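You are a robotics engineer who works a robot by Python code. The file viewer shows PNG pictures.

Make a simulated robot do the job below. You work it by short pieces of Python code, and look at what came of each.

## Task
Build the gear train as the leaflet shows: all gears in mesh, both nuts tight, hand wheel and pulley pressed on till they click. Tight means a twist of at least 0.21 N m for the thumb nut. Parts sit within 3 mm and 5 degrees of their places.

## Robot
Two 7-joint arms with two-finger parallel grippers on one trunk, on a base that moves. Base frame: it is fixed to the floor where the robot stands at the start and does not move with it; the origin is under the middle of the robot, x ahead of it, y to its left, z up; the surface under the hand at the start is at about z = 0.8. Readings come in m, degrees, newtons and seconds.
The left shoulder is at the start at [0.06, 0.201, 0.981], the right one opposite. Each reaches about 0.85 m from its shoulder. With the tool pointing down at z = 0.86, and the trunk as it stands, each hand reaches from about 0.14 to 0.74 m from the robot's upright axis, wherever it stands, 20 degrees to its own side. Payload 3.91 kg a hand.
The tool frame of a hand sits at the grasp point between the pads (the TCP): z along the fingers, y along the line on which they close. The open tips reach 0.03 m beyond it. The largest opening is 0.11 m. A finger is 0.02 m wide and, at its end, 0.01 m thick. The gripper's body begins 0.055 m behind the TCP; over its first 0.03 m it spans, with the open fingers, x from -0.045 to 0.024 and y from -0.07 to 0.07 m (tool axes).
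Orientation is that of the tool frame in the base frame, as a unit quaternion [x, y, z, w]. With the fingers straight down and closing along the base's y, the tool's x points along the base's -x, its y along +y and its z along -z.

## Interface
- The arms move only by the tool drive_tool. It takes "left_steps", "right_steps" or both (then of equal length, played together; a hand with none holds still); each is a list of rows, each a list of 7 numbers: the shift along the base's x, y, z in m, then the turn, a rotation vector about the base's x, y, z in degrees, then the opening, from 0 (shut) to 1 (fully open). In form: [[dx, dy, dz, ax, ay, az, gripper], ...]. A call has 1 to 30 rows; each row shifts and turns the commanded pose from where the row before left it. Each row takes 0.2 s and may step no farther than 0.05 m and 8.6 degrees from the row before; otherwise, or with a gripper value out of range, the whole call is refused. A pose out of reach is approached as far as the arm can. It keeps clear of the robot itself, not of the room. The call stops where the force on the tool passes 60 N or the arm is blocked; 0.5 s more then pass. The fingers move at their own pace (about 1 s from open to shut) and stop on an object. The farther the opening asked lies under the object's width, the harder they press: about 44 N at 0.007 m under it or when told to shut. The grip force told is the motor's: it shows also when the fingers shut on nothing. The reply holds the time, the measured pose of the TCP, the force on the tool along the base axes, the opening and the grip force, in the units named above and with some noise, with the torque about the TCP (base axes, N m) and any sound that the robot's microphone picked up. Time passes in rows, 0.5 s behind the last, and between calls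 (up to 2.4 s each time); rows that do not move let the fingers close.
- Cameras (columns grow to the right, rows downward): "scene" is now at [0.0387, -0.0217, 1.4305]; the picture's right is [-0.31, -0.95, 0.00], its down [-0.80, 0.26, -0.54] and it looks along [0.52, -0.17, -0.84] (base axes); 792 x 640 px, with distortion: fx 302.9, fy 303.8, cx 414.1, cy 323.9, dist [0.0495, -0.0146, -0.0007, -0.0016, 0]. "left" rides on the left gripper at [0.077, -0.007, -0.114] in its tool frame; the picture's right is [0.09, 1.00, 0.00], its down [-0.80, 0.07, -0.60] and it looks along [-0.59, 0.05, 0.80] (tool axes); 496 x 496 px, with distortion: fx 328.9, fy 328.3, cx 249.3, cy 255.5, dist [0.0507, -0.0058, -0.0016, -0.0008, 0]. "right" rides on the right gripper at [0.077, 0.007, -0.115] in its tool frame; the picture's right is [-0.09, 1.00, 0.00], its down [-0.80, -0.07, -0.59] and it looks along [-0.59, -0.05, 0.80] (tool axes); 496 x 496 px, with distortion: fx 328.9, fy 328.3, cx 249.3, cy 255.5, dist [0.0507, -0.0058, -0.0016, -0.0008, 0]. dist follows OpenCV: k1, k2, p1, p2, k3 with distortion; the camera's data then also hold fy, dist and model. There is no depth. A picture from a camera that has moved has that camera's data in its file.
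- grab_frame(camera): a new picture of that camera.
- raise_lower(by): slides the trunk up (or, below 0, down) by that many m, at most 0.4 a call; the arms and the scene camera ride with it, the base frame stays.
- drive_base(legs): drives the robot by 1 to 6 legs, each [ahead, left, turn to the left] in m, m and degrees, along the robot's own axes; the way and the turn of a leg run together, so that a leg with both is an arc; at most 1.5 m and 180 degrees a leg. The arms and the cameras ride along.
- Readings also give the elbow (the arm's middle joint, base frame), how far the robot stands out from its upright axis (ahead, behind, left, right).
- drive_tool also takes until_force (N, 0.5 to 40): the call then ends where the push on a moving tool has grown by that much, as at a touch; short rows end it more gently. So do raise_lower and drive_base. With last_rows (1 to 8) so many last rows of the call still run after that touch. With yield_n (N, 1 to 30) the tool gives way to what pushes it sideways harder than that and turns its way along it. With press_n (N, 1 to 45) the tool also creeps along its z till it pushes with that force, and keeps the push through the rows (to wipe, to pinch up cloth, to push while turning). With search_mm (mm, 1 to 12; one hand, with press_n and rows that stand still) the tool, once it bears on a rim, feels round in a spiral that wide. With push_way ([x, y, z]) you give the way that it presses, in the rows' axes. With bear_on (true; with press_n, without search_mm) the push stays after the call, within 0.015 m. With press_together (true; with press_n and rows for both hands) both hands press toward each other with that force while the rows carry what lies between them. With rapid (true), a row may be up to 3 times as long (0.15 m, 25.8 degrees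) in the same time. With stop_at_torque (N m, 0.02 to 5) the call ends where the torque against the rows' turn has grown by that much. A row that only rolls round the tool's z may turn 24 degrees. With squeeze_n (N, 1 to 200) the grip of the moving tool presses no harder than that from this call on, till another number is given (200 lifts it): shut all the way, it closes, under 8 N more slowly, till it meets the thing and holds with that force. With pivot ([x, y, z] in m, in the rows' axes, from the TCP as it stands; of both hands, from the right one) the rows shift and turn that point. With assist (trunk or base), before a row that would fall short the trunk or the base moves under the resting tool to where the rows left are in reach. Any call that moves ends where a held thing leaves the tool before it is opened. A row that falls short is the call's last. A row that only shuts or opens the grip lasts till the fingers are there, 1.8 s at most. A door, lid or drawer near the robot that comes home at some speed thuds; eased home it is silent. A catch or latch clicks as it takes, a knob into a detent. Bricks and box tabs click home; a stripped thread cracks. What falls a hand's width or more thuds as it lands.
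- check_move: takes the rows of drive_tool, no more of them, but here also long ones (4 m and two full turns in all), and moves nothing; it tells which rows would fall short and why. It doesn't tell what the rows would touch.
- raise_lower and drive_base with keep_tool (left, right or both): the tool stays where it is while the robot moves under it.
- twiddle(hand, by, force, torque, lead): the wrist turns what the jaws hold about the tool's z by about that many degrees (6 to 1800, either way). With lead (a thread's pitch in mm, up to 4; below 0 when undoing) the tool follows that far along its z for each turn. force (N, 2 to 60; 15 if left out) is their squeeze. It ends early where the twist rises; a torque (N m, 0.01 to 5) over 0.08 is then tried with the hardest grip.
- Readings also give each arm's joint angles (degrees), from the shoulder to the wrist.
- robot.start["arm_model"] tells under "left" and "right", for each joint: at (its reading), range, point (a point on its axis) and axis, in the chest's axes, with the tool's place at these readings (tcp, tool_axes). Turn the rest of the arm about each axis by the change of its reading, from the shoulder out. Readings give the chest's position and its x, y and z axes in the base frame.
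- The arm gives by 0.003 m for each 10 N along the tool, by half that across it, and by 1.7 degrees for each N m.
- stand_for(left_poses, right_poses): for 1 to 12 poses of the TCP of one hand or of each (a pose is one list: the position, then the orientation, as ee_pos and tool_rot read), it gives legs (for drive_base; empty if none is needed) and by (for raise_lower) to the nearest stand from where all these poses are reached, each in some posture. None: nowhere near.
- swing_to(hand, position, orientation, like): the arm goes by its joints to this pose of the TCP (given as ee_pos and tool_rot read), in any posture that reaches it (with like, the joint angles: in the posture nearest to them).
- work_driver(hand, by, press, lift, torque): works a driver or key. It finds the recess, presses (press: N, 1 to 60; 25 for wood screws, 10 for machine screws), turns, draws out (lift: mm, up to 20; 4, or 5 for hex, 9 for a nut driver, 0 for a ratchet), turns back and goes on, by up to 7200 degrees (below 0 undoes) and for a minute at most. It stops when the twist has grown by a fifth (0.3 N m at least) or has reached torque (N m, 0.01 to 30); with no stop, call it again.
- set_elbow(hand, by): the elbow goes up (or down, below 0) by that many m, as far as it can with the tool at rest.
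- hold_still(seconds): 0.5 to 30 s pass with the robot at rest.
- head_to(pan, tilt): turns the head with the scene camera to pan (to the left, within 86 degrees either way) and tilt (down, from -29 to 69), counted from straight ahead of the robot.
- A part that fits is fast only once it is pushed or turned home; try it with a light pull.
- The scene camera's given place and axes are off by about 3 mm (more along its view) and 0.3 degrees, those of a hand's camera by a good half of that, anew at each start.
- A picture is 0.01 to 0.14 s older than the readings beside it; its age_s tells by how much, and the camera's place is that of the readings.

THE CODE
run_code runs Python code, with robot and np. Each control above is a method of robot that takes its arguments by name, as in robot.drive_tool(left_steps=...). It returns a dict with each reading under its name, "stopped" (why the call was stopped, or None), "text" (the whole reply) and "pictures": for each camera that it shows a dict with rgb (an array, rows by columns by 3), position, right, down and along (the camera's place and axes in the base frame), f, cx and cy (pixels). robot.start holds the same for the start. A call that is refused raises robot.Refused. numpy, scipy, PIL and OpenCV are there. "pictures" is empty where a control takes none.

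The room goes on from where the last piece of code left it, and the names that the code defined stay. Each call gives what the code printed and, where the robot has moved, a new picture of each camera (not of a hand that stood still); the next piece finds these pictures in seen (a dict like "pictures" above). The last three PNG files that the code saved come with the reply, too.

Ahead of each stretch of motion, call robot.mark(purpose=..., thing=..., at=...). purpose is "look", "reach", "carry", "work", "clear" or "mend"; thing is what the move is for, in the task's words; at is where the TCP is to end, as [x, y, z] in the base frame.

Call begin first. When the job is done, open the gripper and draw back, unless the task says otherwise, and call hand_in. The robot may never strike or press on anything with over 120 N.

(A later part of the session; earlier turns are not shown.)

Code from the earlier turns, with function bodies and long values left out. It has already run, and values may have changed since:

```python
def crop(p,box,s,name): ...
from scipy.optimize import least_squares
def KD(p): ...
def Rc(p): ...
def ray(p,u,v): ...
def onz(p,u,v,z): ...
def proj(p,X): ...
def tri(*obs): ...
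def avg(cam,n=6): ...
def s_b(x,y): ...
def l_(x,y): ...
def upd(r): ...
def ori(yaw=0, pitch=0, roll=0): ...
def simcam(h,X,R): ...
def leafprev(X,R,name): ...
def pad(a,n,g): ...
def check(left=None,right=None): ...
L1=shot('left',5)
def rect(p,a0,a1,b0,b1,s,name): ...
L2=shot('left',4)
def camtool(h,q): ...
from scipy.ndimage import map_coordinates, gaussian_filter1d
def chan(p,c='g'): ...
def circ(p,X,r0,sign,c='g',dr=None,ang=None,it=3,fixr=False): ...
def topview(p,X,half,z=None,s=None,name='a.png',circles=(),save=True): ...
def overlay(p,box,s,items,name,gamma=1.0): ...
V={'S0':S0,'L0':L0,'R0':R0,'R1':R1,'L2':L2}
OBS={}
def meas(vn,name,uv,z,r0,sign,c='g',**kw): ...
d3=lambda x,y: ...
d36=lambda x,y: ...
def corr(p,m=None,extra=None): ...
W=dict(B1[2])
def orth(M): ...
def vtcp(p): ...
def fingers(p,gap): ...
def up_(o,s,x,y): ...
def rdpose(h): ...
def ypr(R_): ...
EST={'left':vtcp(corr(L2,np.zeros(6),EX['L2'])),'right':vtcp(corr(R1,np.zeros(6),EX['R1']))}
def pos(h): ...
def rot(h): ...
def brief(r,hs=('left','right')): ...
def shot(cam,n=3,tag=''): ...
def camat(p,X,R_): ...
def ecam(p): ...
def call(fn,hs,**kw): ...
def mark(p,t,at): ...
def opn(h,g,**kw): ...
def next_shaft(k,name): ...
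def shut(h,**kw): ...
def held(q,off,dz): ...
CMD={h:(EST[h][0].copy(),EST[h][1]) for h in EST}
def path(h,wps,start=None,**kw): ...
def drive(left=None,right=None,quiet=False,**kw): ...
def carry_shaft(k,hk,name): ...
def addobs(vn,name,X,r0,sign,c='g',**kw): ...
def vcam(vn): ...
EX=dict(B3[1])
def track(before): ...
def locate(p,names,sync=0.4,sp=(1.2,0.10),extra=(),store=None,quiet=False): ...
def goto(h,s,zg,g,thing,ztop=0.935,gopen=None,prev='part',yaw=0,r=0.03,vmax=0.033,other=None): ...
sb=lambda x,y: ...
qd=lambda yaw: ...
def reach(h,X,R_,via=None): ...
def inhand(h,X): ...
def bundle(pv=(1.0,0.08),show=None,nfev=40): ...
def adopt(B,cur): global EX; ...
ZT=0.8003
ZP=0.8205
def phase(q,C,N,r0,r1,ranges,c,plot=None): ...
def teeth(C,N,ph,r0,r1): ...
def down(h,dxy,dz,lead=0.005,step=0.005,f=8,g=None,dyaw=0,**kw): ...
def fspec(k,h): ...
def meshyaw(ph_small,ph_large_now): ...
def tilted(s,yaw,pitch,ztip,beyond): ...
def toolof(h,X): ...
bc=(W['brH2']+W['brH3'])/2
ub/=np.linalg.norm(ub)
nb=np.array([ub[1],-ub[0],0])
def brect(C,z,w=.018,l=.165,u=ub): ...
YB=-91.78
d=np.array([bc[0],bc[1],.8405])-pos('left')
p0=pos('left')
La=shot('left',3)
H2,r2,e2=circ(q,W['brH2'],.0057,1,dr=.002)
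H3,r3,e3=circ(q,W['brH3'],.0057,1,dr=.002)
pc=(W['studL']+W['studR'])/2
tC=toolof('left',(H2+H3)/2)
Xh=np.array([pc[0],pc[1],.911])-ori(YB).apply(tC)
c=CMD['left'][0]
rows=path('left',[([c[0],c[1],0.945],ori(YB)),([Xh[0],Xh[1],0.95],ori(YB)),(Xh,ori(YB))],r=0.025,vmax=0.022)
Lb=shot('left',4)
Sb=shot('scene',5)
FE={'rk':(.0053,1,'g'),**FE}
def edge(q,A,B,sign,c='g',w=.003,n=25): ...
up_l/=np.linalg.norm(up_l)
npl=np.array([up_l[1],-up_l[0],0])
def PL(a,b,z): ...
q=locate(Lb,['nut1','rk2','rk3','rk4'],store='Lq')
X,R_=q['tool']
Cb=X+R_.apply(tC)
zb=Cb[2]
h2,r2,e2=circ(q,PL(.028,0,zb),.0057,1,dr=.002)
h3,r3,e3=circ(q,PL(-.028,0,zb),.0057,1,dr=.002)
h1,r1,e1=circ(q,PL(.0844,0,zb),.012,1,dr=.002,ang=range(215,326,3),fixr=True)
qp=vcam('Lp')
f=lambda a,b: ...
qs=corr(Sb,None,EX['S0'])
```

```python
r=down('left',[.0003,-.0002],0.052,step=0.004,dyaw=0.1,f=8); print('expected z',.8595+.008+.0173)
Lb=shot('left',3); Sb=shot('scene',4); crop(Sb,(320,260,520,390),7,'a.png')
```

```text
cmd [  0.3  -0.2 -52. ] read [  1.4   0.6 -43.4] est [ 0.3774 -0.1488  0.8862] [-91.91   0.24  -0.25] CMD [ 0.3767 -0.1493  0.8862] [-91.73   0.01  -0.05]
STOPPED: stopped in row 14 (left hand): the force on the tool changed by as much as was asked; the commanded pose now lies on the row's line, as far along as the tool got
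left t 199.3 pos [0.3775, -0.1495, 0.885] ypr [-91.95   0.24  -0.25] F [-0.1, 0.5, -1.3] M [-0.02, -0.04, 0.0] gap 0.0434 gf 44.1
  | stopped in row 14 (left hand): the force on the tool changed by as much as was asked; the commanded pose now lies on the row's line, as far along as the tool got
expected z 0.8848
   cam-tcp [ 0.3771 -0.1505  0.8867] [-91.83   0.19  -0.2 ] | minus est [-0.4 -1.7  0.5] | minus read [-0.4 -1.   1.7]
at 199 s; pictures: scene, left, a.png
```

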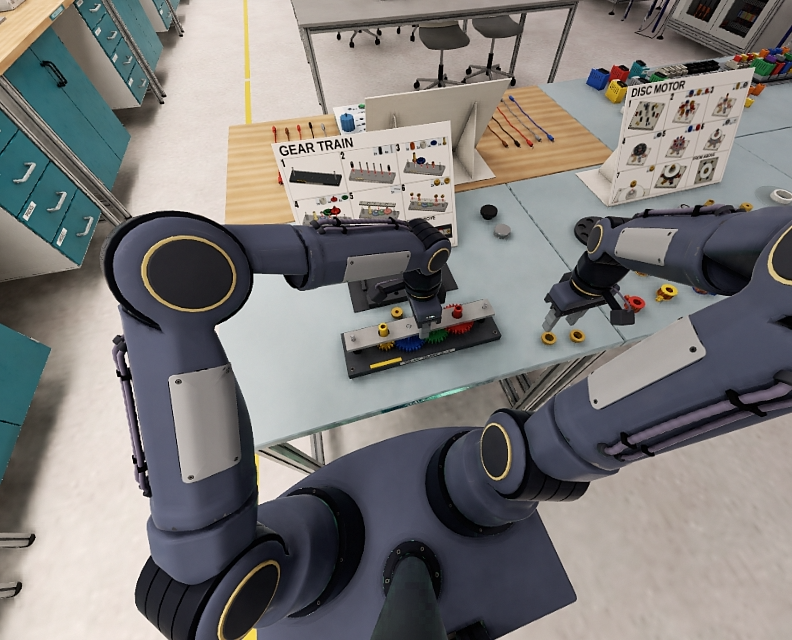

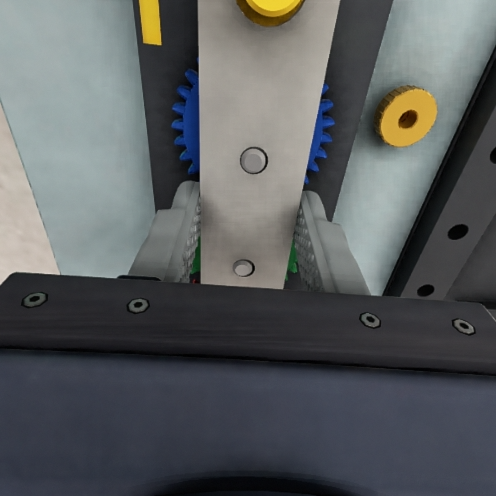

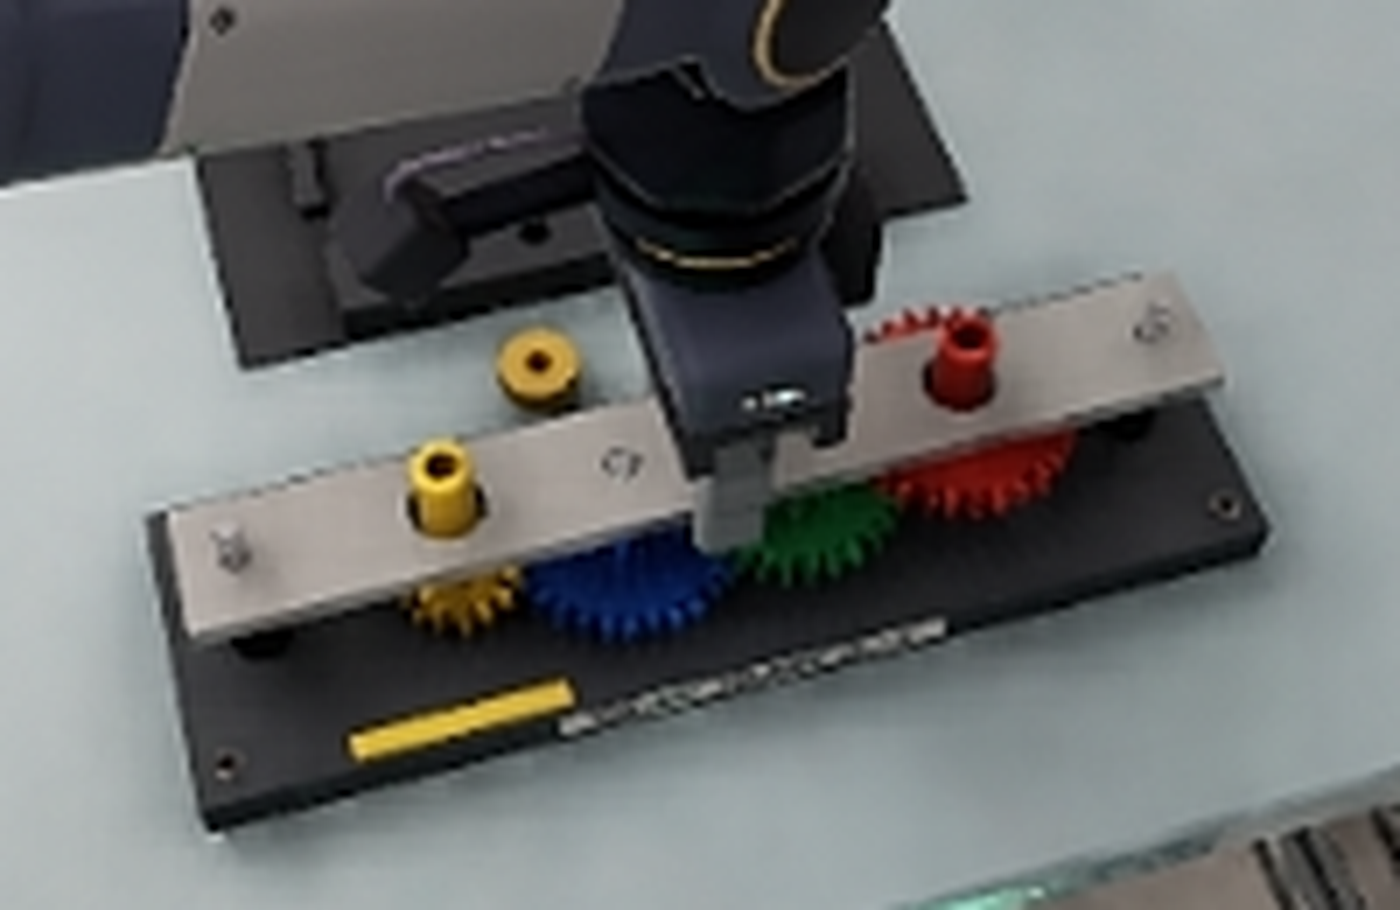

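```python
q=locate(Lb,['nut1','rk2','rk3'],sync=0,store='Ls')
X,R_=q['tool']; print('bridge centre',X+R_.apply(tC))
qS0=vcam('S0')
print('leaf BL',tri((qS0,*s_b(308,249)[1:]),(vcam('L0'),*d3(558,717))))
q1=corr(L1)
print('leaf TL',tri((qS0,*up_((260,120),5,60,118)),(q1,495-(137/3),299-(10/3))))
p=L2; q2=vcam('L2'); X2,R2=q2['tool']
for u,v in[(12,272),(479,304),(0,283)]:
    o,d=ray(q2,u,v); o=R2.inv().apply(o-X2); d=R2.inv().apply(d); print('body',o+d*(-.055-o[2])/d[2])
s=W['nut2']; Xg,Rg=tilted(s,-4,15,ZT+.0055,.003); print(Xg); c=CMD['left'][0]
rows=path('left',[([c[0],c[1],0.945],None,0.5),([.55,.165,0.945],ori(-20,8),0.42),([Xg[0]-.02,Xg[1]+.003,.90],Rg,0.42),(Xg+[0,0,.035],Rg,0.42)],r=0.03,vmax=0.035)
check(rows)
crop(V['Lh'],(340,30,480,130),9,'a.png')
```

```text
nut1 r14.01 f0.12 [-0.05 -0.  ] | rk3 r5.88 f0.07 [0.05 0.02]
    pose corr [-0.19 -0.23  0.28 -0.01 -0.01  0.01] -> [ 0.3772 -0.149   0.8865] [-91.9    0.23  -0.24]
bridge centre [ 0.3769 -0.1501  0.8692]
leaf BL (array([0.6607, 0.0663, 0.803 ]), [0.0005038446499192039, 0.000503844649919223])
leaf TL (array([0.8071, 0.0585, 1.0654]), [9.051490082015455e-05, 9.051490082042621e-05])
body [ 0.0225 -0.0554 -0.055 ]
body [ 0.0221  0.0549 -0.055 ]
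body [ 0.0189 -0.0592 -0.055 ]
[0.7295 0.1438 0.8348]
20 rows: every row is in reach
at 199 s; pictures: scene, a.png
```

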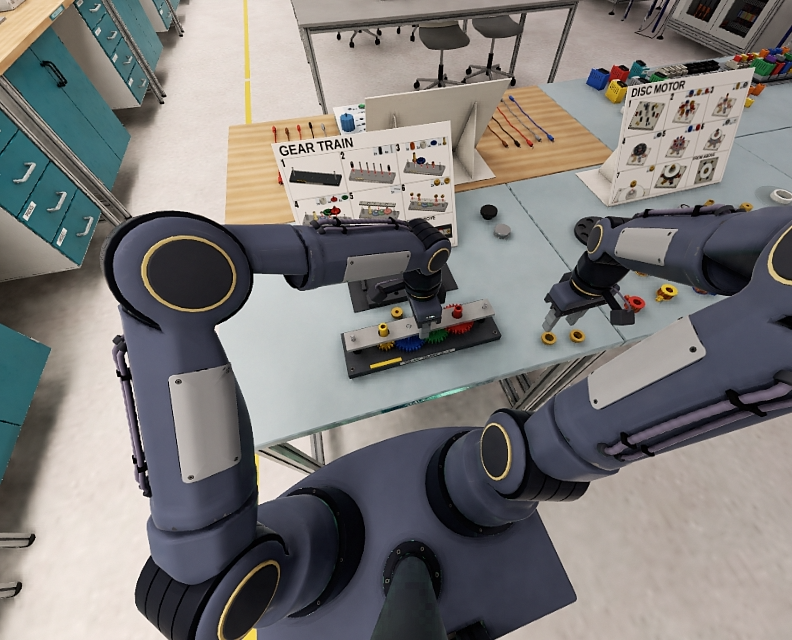

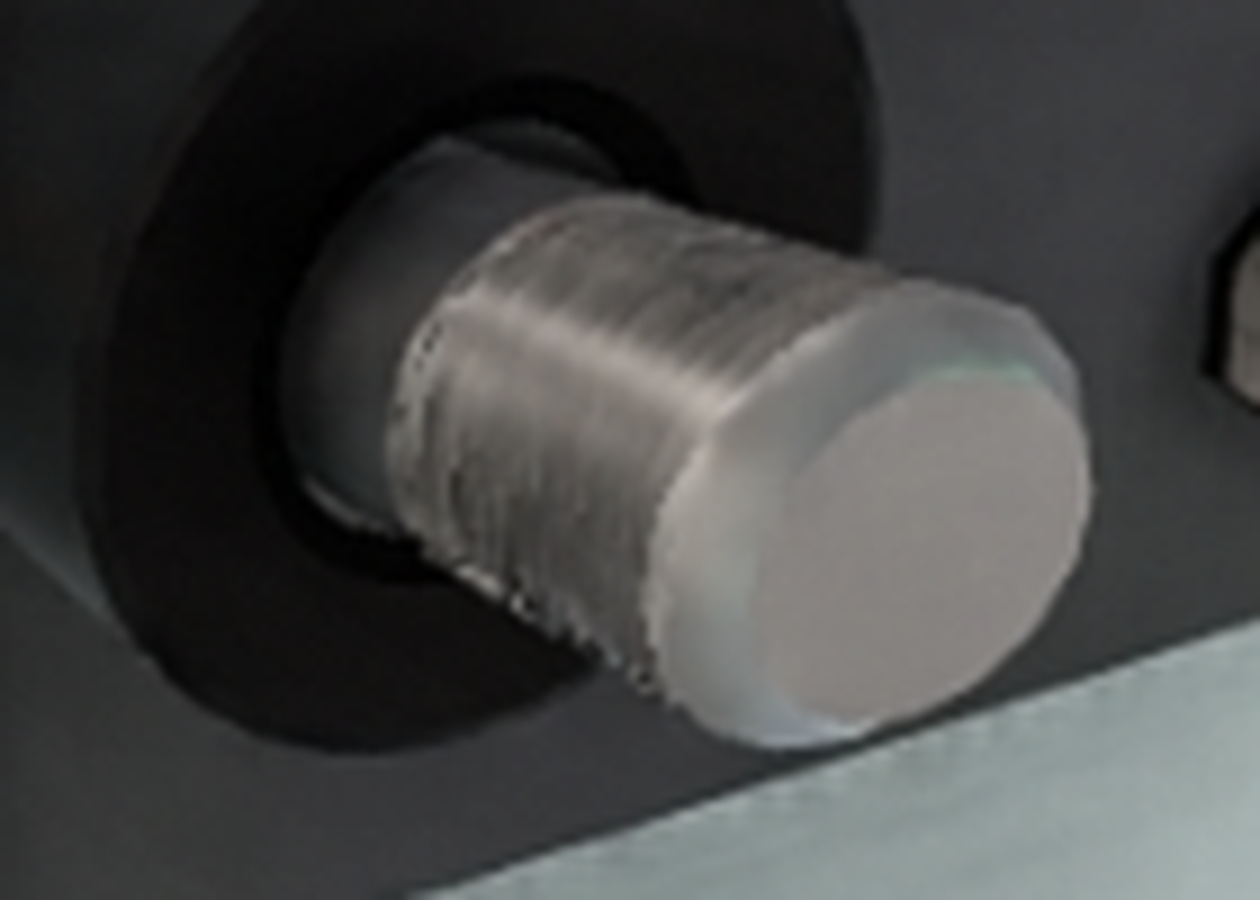

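```python
mark('clear','bridge',Xg+[0,0,.035]); opn('left',0.5,quiet=True)
rows=path('left',[([c[0],c[1],0.945],None,0.5),([.55,.165,0.945],ori(-20,8),0.42),([Xg[0]-.02,Xg[1]+.003,.90],Rg,0.42),(Xg+[0,0,.035],Rg,0.42)],r=0.03,vmax=0.035)
r=drive(rows); Ln2=shot('left',3); V['Ln2']=Ln2; XgN,RgN=Xg,Rg
Ra=shot('right',4); FE={'bush':(.0157,-1,'y'),**FE}; q=locate(Ra,['bush1','bush2','scrNR'],store='Rb2',sync=0.6)
s=W['bush1']; d=np.array([s[0],s[1],.8385])-pos('right'); c=CMD['right'][0]; print(d)
mark('reach','first bush',[s[0],s[1],.8385])
r=drive(right=path('right',[(c+[d[0],d[1],-.03],ori(0)),(c+d,ori(0))],r=.01,vmax=0.018))
Rb=shot('right',4); q=ecam(Rb); C2,r2,e2=circ(q,s,.0157,-1,'y',dr=.002,ang=range(-90,91,5),fixr=True); print((C2-pos('right'))*1000,e2)
overlay(q,(160,130,340,280),6,[(C2,.0157),(C2,.0093),([C2[0],C2[1],ZT],.0118),([C2[0],C2[1],.811],.0157)],'a.png',0.9);
```

```text
cmd [352.8 293.1 -16.5] read [353.9 293.8 -16.2] est [0.7307 0.1445 0.8706] [ -4.26 -14.72  -0.03] CMD [0.7295 0.1438 0.8698] [ -4. -15.  -0.]
left t 204.5 pos [0.7309, 0.1443, 0.8692] ypr [ -4.27 -14.72  -0.03] F [0.0, -0.2, 1.0] M [-0.01, 0.01, -0.04] gap 0.0467 gf 0.1
   cam-tcp [0.73   0.1443 0.8702] [ -4.22 -14.89   0.02] | minus est [-0.6 -0.2 -0.4] | minus read [-0.9 -0.   1. ]
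   cam-tcp [ 0.2802 -0.4316  0.8979] [-0.27 -0.13 -0.05] | minus est [-0.1 -1.4 -0.3] | minus read [ 0.3 -0.6  0.2]
     bush1 r15.84 f0.15 [-0.16  0.28] | bush2 r15.90 f0.18 [-0.02 -0.01] | scrNR r2.14 f0.06 [ 0.15 -0.24]
    pose corr [ 0.05 -0.97  1.61 -0.03  0.    0.11] -> [ 0.2803 -0.4311  0.8998] [-0.22 -0.22 -0.13]
[-0.0009 -0.0018 -0.0613]
   cmd [ -0.9  -1.8 -61.3] read [ -0.9  -1.  -59.6] est [ 0.2795 -0.4314  0.8392] [-0.29 -0.11 -0.01] CMD [ 0.2791 -0.4337  0.8386] [0. 0. 0.]
right t 206.0 pos [0.279, -0.432, 0.8381] ypr [-0.34 -0.11  0.  ] F [-0.2, 0.4, 0.2] M [-0.01, 0.01, -0.03] gap 0.0472 gf 0.2
   cam-tcp [ 0.2773 -0.4339  0.8377] [-0.24 -0.1   0.05] | minus est [-2.2 -2.5 -1.5] | minus read [-1.7 -1.9 -0.4]
[  1.0865   0.7314 -22.0045] 0.09448321486269597
at 206 s; pictures: scene, right, left, a.png
```

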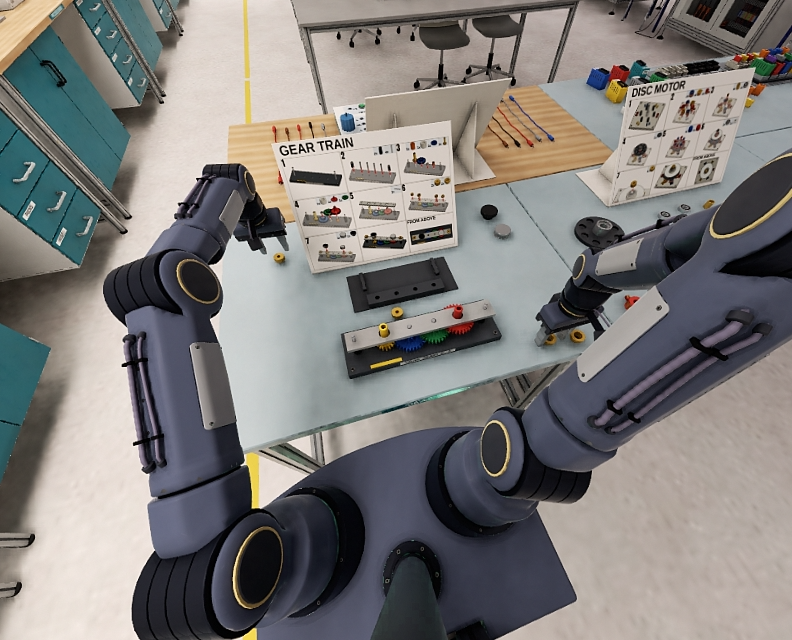

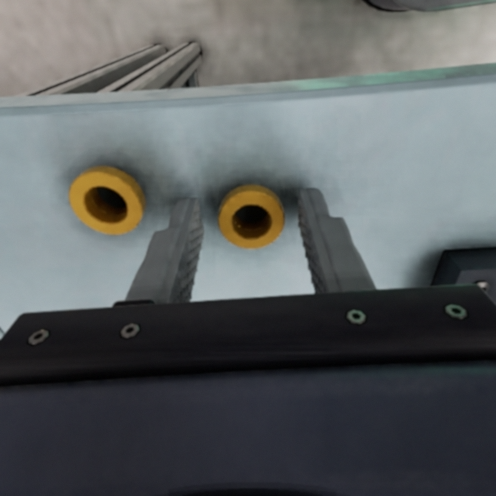

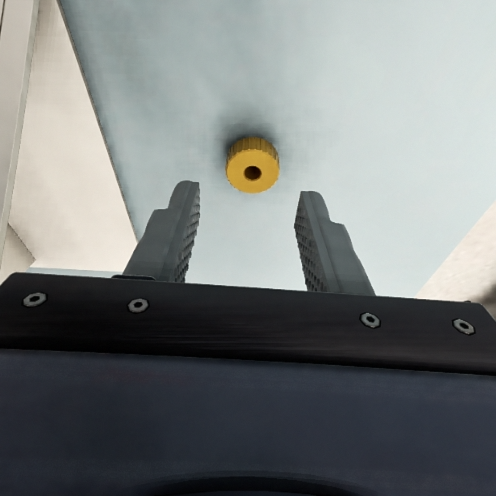

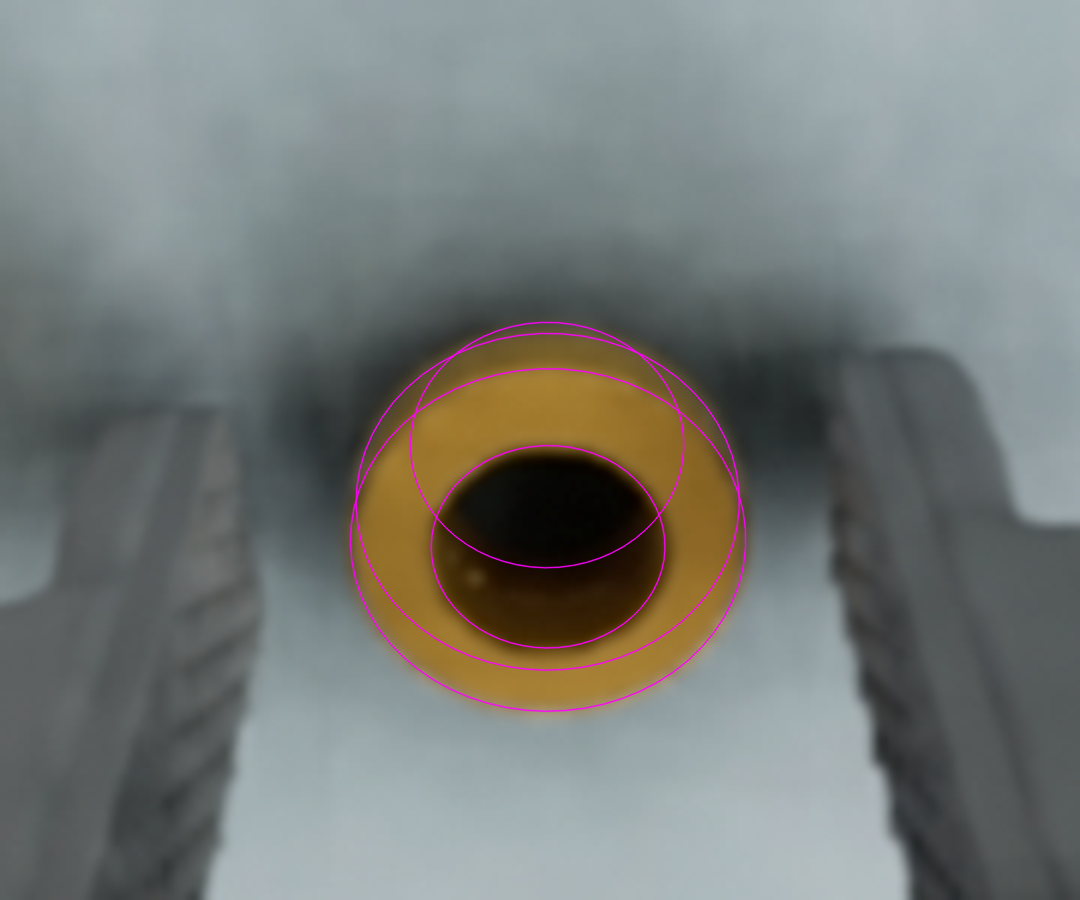

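```python
drive(right=[[.0005,0.0004,.001,0,0,0,0.34],[0,0,0,0,0,0,0]]); p0=pos('right'); zg=p0[2]
Rb=shot('right',4); q=ecam(Rb)
C2,r2,e2=circ(q,[p0[0],p0[1],.8172],.0158,-1,'y',dr=.002,ang=range(-50,51,4),fixr=True); C3,r3,e3=circ(q,C2,.0090,1,'g',dr=.0012); o3=inhand('right',C3); print(inhand('right',C2)*1000,o3*1000,r3,e3)
off=np.array([o3[0],0]); s=PL(.084375,0,.869); c=CMD['right'][0]; CMD['right']=(c+.5*(pos('right')-c),CMD['right'][1]); c=CMD['right'][0]
zh=.895+(zg-ZT)+.007
mark('carry','first bush',[s[0],s[1],.861+zg-ZT])
r=drive(right=path('right',[([c[0],c[1],0.94],ori(0)),([s[0]-off[0],s[1],zh+.025],ori(0)),([s[0]-off[0],s[1],zh],ori(0))],r=0.035,vmax=0.035))
Rd=shot('right',4); q=locate(Rd,['scrNL','scrFL','nut1','rk1','rk2'],store='Rl')
Xb=held(q,off,ZT-zg)
overlay(q,(0,30,496,290),3,[(PL(.084375,0,.869),.012),(PL(.084375,0,.894),.009),(PL(.028125,0,.869),.0057),(PL(-.028125,0,.869),.0057),(W['studL'],.003),(Xb,.0118),(held(q,off,o3[2]),.009),brect(pc,.869,.022,.1675,up_l)],'a.png',0.8); print((s-Xb)*1000)
```

```text
cmd [0.5 0.4 1. ] read [-1.  -0.7  1.2] est [ 0.2785 -0.4321  0.8404] [-0.29 -0.11 -0.01] CMD [ 0.2796 -0.4333  0.8396] [0. 0. 0.]
right t 206.9 pos [0.278, -0.4327, 0.8393] ypr [-0.34 -0.11  0.  ] F [-0.2, -0.2, 0.3] M [0.02, -0.02, -0.03] gap 0.0308 gf 44.2
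   cam-tcp [ 0.2789 -0.4341  0.8379] [-0.4   0.04  0.14] | minus est [ 0.4 -1.9 -2.4] | minus read [ 0.9 -1.4 -1.4]
[ -0.2727   0.0938 -23.1839] [  0.2141   0.0121 -23.1848] 0.009285019736613014 0.19069478712165724
   cmd [ 99.7 366.6 102.1] read [103.2 367.3 100.4] est [ 0.3817 -0.0644  0.9402] [-0.33 -0.11 -0.  ] CMD [ 0.3787 -0.0661  0.9421] [0. 0. 0.]
right t 211.3 pos [0.3812, -0.0654, 0.9397] ypr [-0.34 -0.11  0.  ] F [-0.2, 0.2, -0.3] M [0.05, 0.01, 0.0] gap 0.0308 gf 44.1
   cam-tcp [ 0.3795 -0.067   0.9397] [-0.26  0.08  0.13] | minus est [-2.2 -2.5 -0.6] | minus read [-1.7 -1.6 -0. ]
     scrNL r2.25 f0.05 [ 0.17 -0.28] | scrFL r2.34 f0.22 [-0.48  0.1 ] | nut1 r14.15 f0.31 [0.12 0.28]
    pose corr [-2.02 -1.18  2.   -0.04  0.01  0.03] -> [ 0.3797 -0.0656  0.9422] [-0.3  -0.11 -0.04]
[ -1.054   -0.4554 -33.1596]
at 211 s; pictures: scene, right, a.png
```

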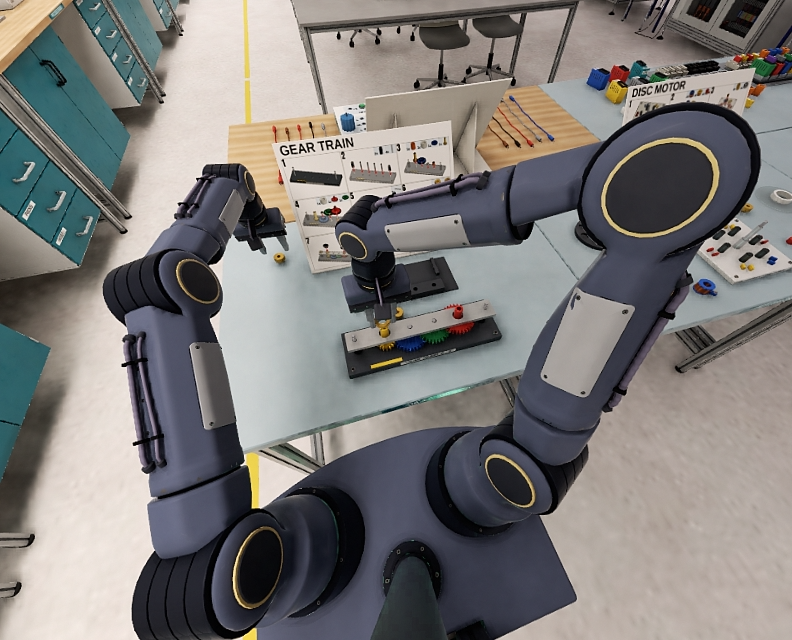

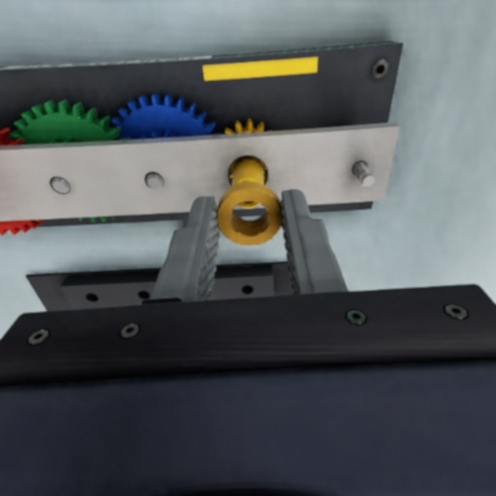

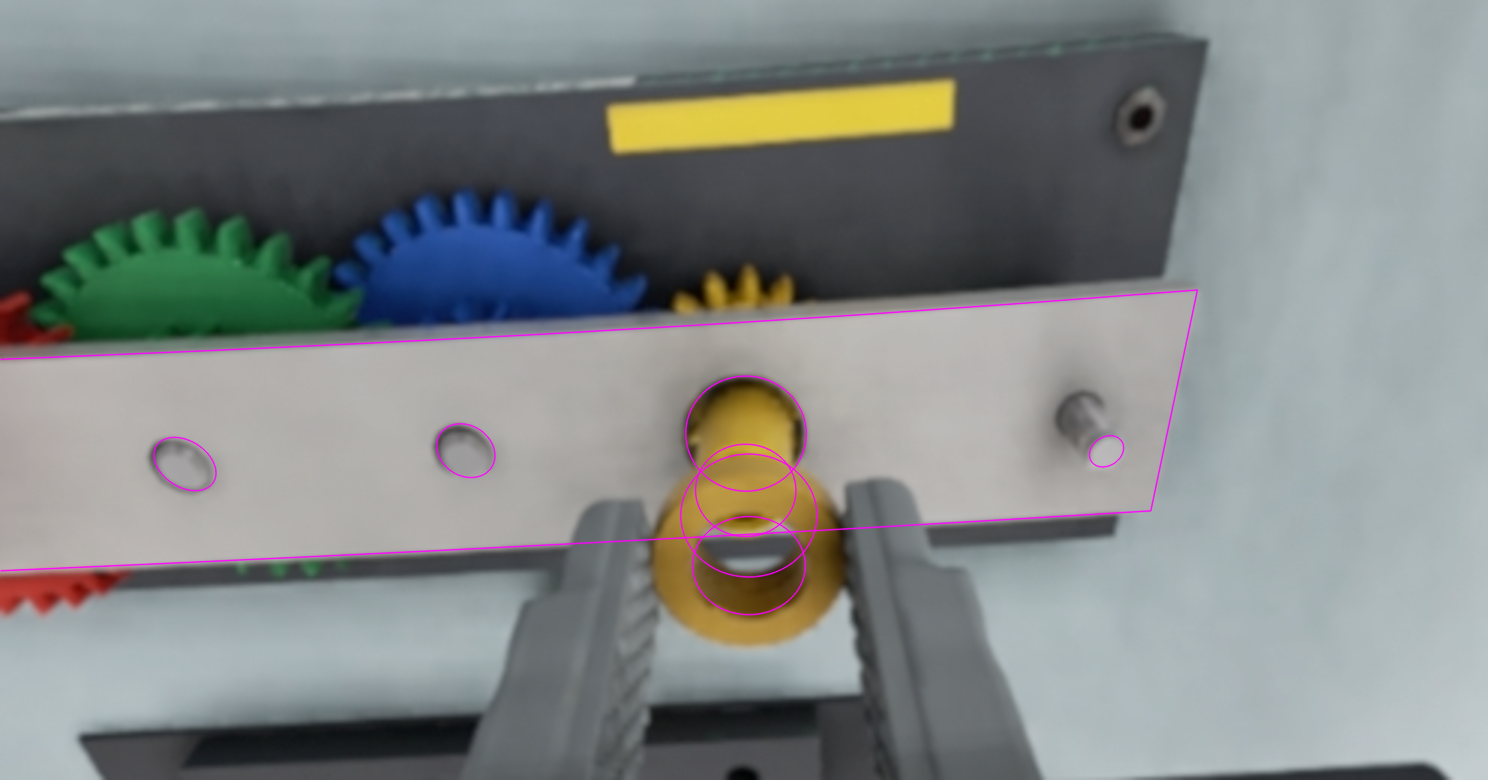

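```python
r=down('right',[-.0009,-.0003],0.049,step=0.004,f=8); print('expected z',.869+zg-.8091)
Re=shot('right',3); crop(Re,(150,120,350,280),6,'a.png')
```

```text
cmd [ -0.9  -0.3 -49. ] read [ -4.   -0.2 -40. ] est [ 0.3765 -0.0653  0.9014] [-0.32 -0.11 -0.02] CMD [ 0.3782 -0.0662  0.9014] [-0.06 -0.02 -0.01]
STOPPED: stopped in row 13 (right hand): the force on the tool changed by as much as was asked; the commanded pose now lies on the row's line, as far along as the tool got
right t 214.4 pos [0.3772, -0.0656, 0.8997] ypr [-0.34 -0.11  0.  ] F [-0.4, 0.0, 0.1] M [0.02, 0.0, -0.01] gap 0.0308 gf 44.5
  | stopped in row 13 (right hand): the force on the tool changed by as much as was asked; the commanded pose now lies on the row's line, as far along as the tool got
expected z 0.9002843735149212
   cam-tcp [ 0.3778 -0.0677  0.8983] [-0.29  0.03  0.07] | minus est [ 1.3 -2.3 -3.1] | minus read [ 0.6 -2.1 -1.4]
at 214 s; pictures: scene, right, a.png
```

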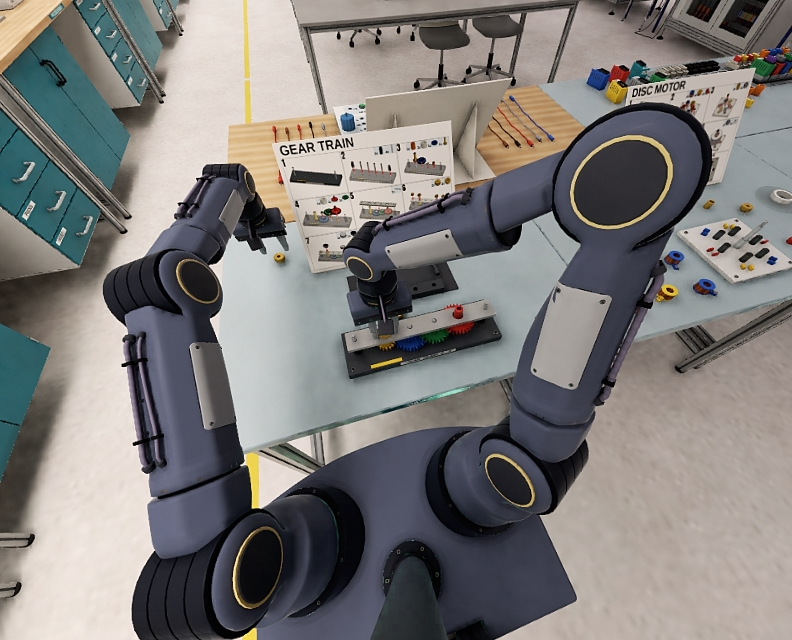

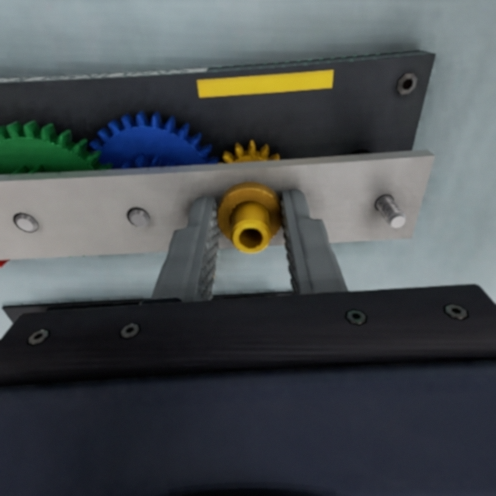

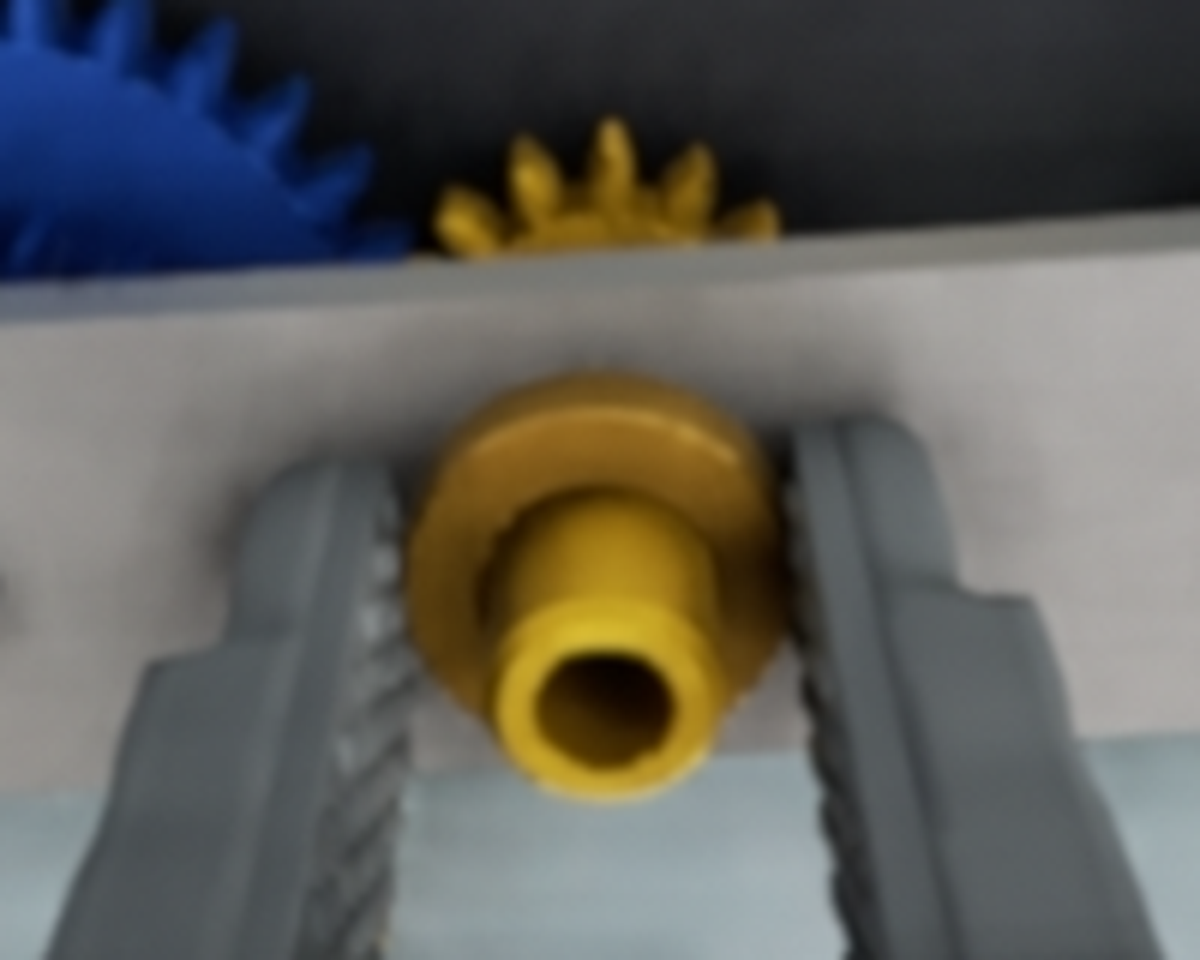

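```python
q=locate(Re,['scrNL','studL'],sync=0.5,store='Rm')
print('flange top z',held(q,off,o3[2]))
print('bridge edges',edge(q,PL(.15,-.022,.869),PL(.0,-.022,.869),-1),edge(q,PL(.15,.022,.869),PL(.12,.022,.869),1,'r'))
s=W['bush2']; r=goto('right',s,0.8405,0.43,'second bush',ztop=0.945,gopen=0.38,prev='first bush',vmax=0.035)
Rb=shot('right',4); q=ecam(Rb); C2,r2,e2=circ(q,s,.0158,-1,'y',dr=.003,ang=range(-90,91,5),fixr=True); print((C2-pos('right'))*1000,e2)
Cn,r3,e3=circ(q,[C2[0],C2[1],.8091],.0158,-1,'y',dr=.002,ang=range(130,231,5),fixr=True); print((Cn-pos('right'))*1000,e3)
overlay(q,(160,130,340,280),5,[(C2,.0158),(C2,.0093),([C2[0],C2[1],.8091],.0158)],'a.png',0.9);
```

```text
rejected studL 3.04 0.05
     scrNL r2.31 f0.03 [-0.04  0.03]
    pose corr [ 1.4  -1.47 -0.26 -0.01 -0.01 -0.01] -> [ 0.3779 -0.0668  0.9011] [-0.33 -0.12 -0.04]
flange top z [ 0.3782 -0.0668  0.8779]
bridge edges (array([0.49, 0.16]), 0.09) (array([-0.03,  0.08]), 0.2)
   cmd [-113.3 -431.5  -60.8] read [-110.6 -430.   -60.4] est [ 0.2662 -0.4984  0.8382] [-0.23 -0.12  0.22] CMD [ 0.2648 -0.498   0.8405] [0. 0. 0.]
right t 220.0 pos [0.2657, -0.499, 0.8376] ypr [-0.23 -0.11  0.23] F [0.0, 0.5, -0.1] M [0.0, -0.01, 0.01] gap 0.0465 gf 0.0
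   cam-tcp [ 0.2644 -0.5003  0.837 ] [-0.21 -0.12  0.22] | minus est [-1.8 -2.  -1.2] | minus read [-1.3 -1.3 -0.6]
[ -1.4797   1.0699 -21.0298] 0.14490842964870443
[ -0.5656   0.9325 -29.1072] 0.07950278324602778
at 220 s; pictures: scene, right, a.png
```

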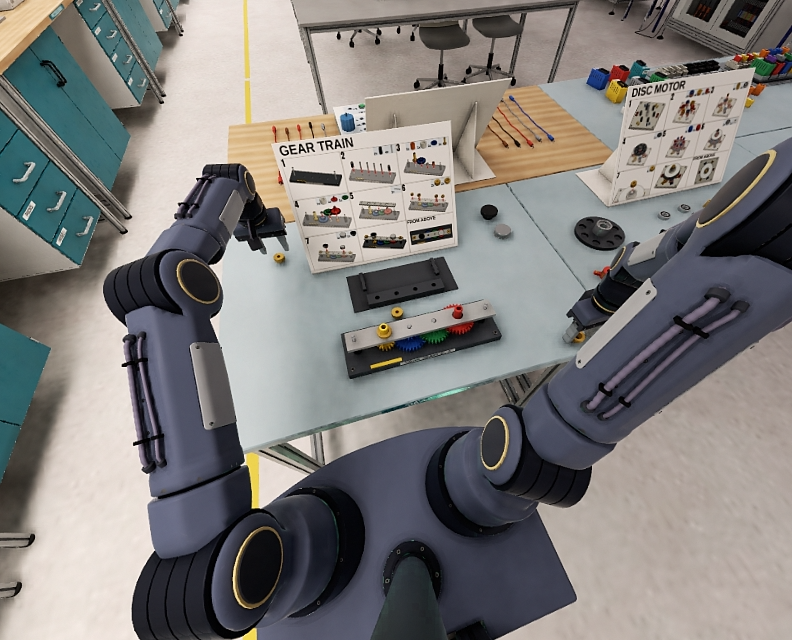

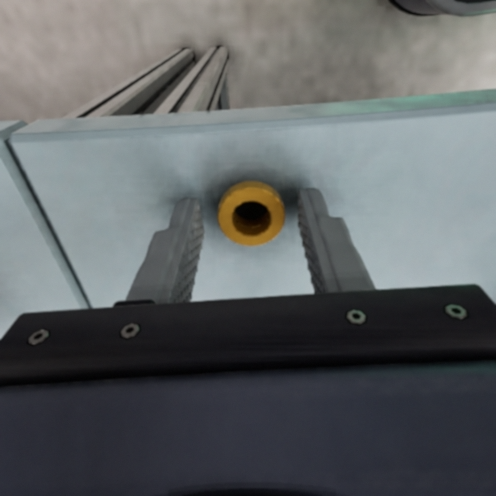

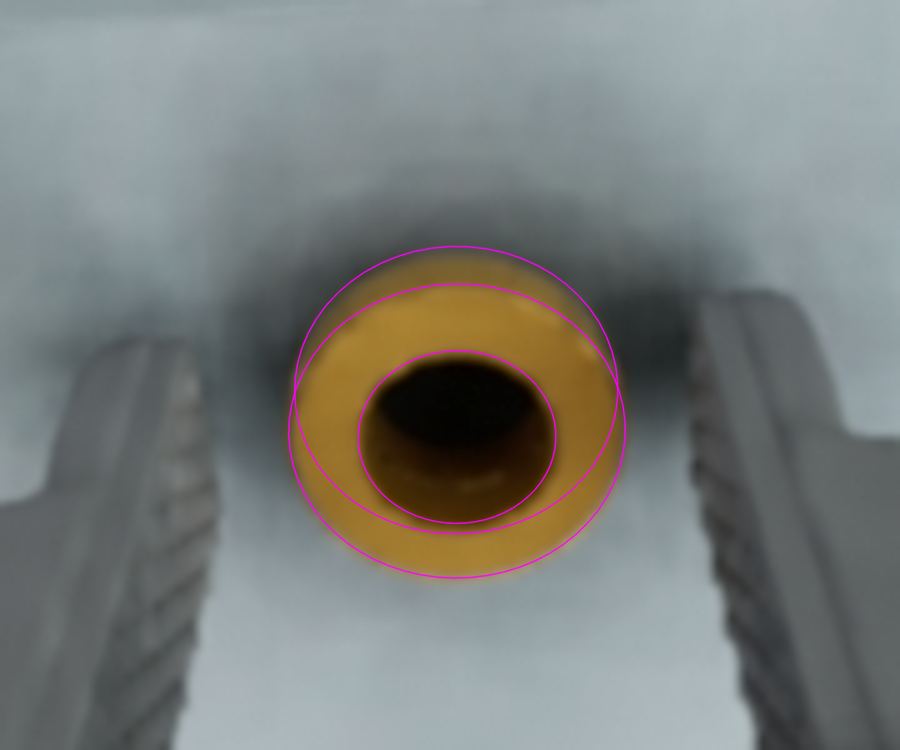

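```python
drive(right=[[0,0.0005,.0012,0,0,0,0.34],[0,0,0,0,0,0,0]]); p0=pos('right'); zg=p0[2]+.0005; EST['right']=(p0+[0,0,.0005],rot('right')); p0=pos('right')
Rb=shot('right',4); q=ecam(Rb)
C2,r2,e2=circ(q,[p0[0],p0[1],.8172],.0158,-1,'y',dr=.002,ang=range(-50,51,4),fixr=True); C3,r3,e3=circ(q,C2,.0090,1,'g',dr=.0012); o3=inhand('right',C3); print(inhand('right',C2)*1000,o3*1000,r3,e3)
off=np.array([o3[0],0]); s=PL(-.084375,0,.869); c=CMD['right'][0]; CMD['right']=(c+.4*(pos('right')-c),CMD['right'][1]); c=CMD['right'][0]
zh=.895+(zg-ZT)+.007
mark('carry','second bush',[s[0],s[1],.861+zg-ZT])
r=drive(right=path('right',[([c[0],c[1],0.935],ori(0)),([s[0]-off[0],s[1],zh+.022],ori(0)),([s[0]-off[0],s[1],zh],ori(0))],r=0.035,vmax=0.032))
Rd=shot('right',4); W['shb2']=PL(.028125,0,.869); q=locate(Rd,['scrNR','rk3','rk4','nut1'],store='Rn')
Xb=held(q,off,ZT-zg)
print('bridge edges',edge(q,PL(.0,-.022,.869),PL(-.15,-.022,.869),-1), 'hole',(circ(q,s,.012,1,dr=.0015,ang=range(110,251,4),fixr=True)[0]-s)*1000)
overlay(q,(0,30,496,290),3,[(PL(-.084375,0,.869),.012),(PL(-.084375,0,.894),.009),(PL(.028125,0,.869),.0057),(PL(-.028125,0,.869),.0057),(W['studR'],.003),(Xb,.0118),(held(q,off,o3[2]),.009),brect(pc,.869,.022,.1675,up_l)],'a.png',0.8); print((s-Xb)*1000)
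```

```text
cmd [0.  0.5 1.2] read [-1.2  0.4  1.9] est [ 0.265  -0.498   0.8401] [-0.11 -0.    0.34] CMD [ 0.2648 -0.4975  0.8417] [0. 0. 0.]
right t 221.0 pos [0.2645, -0.4986, 0.8395] ypr [-0.11  0.    0.34] F [-0.3, -0.3, -0.1] M [-0.01, -0.01, 0.01] gap 0.0304 gf 43.5
   cam-tcp [ 0.2649 -0.5001  0.8383] [-0.25  0.08  0.31] | minus est [-0.1 -2.1 -2.3] | minus read [ 0.4 -1.5 -1.2]
[ -1.3708   0.1028 -23.4031] [ -0.9981   0.1439 -23.4033] 0.00927214351842484 0.12947813775724565
   cmd [109.8 262.9 101. ] read [111.2 262.8  99.7] est [ 0.3762 -0.2348  0.9398] [-0.11 -0.11 -0.  ] CMD [ 0.3747 -0.2348  0.9423] [0. 0. 0.]
right t 224.4 pos [0.3757, -0.2358, 0.9392] ypr [-0.11 -0.11  0.  ] F [0.1, 0.4, 0.0] M [0.0, -0.02, 0.05] gap 0.0304 gf 43.6
   cam-tcp [ 0.3757 -0.2371  0.9394] [-0.27 -0.29  0.04] | minus est [-0.5 -2.2 -0.4] | minus read [ 0.  -1.3  0.2]
     scrNR r2.20 f0.06 [ 0.01 -0.09] | nut1 r13.99 f0.14 [-0.02  0.15]
    pose corr [-0.24 -0.26  0.87  0.02 -0.01 -0.07] -> [ 0.376  -0.2351  0.9406] [-0.19 -0.13  0.02]
bridge edges (array([-0.33,  2.33]), 0.51) hole [ 0.0192 -0.1585  0.    ]
[ -1.4015   0.313  -31.316 ]
at 224 s; pictures: scene, right, a.png
```

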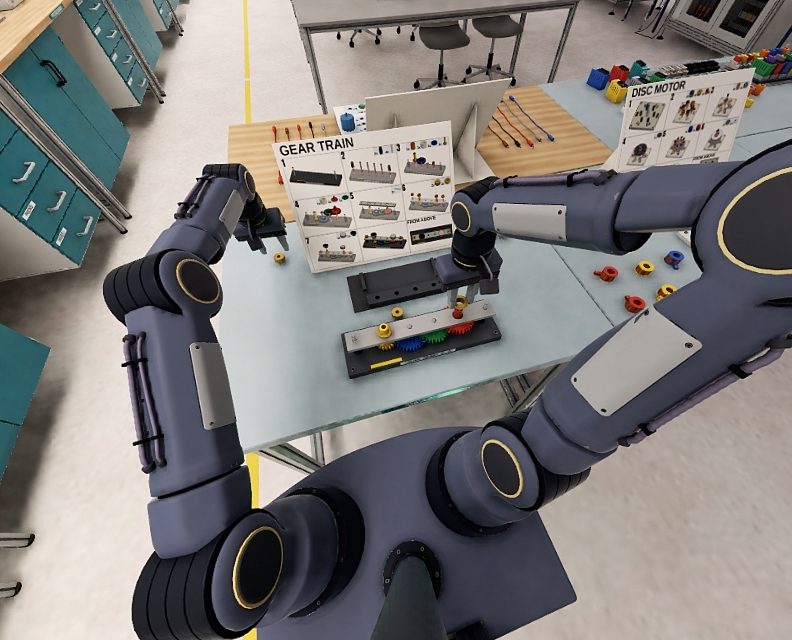

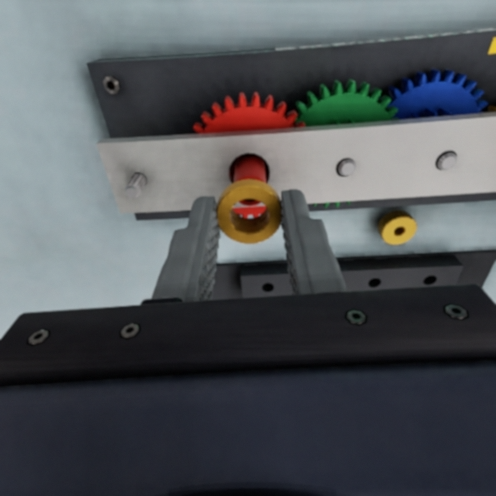

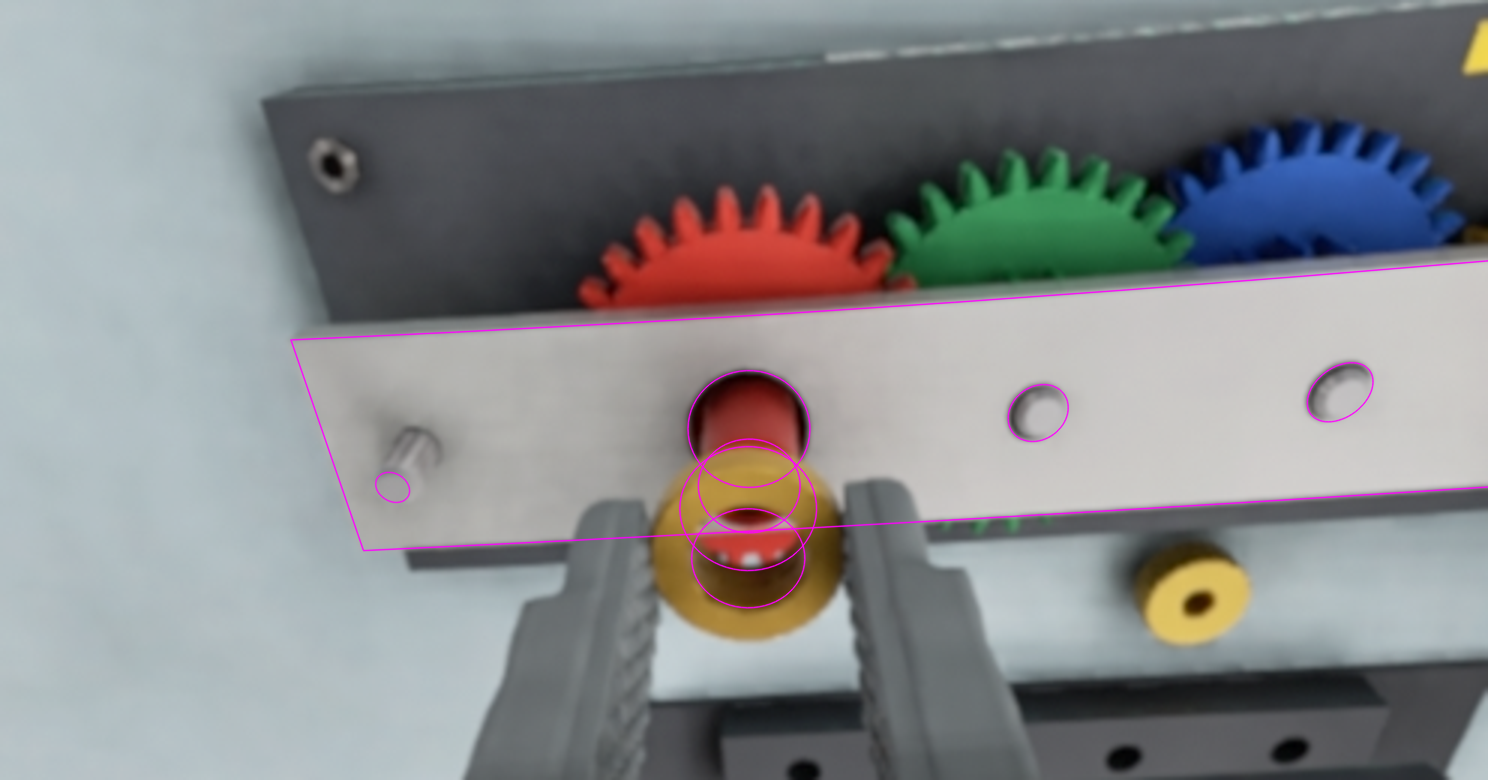

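```python
r=down('right',[-.0010,.0002],0.048,lead=.004,step=0.004,f=8); print('expected z',.869+zg-.8091)
Re=shot('right',3); q=locate(Re,['scrNR','nut1'],sync=0.5,store='Rp'); print('flange top z',held(q,off,o3[2])); crop(Re,(150,120,350,280),5,'a.png')
```

```text
cmd [ -1.    0.2 -48. ] read [ -2.4   1.  -40.4] est [ 0.3737 -0.234   0.8998] [-0.16 -0.12  0.01] CMD [ 0.3742 -0.2347  0.8998] [-0.04 -0.03  0.  ]
STOPPED: stopped in row 13 (right hand): the force on the tool changed by as much as was asked; the commanded pose now lies on the row's line, as far along as the tool got
right t 227.6 pos [0.3733, -0.2348, 0.8988] ypr [-0.11 -0.11  0.  ] F [0.5, -0.2, 0.6] M [-0.02, -0.02, 0.0] gap 0.0304 gf 43.8
  | stopped in row 13 (right hand): the force on the tool changed by as much as was asked; the commanded pose now lies on the row's line, as far along as the tool got
expected z 0.9005020894640862
   cam-tcp [ 0.3732 -0.2361  0.8984] [-0.24 -0.21 -0.01] | minus est [-0.5 -2.2 -1.4] | minus read [-0.1 -1.3 -0.4]
     scrNR r2.25 f0.06 [-0.01 -0.02] | nut1 r13.98 f0.15 [-0.04  0.07]
    pose corr [ 0.42 -1.19  0.48 -0.   -0.01 -0.04] -> [ 0.3741 -0.2351  0.9003] [-0.19 -0.13  0.01]
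flange top z [ 0.3732 -0.2351  0.8769]
at 228 s; pictures: scene, right, a.png
```

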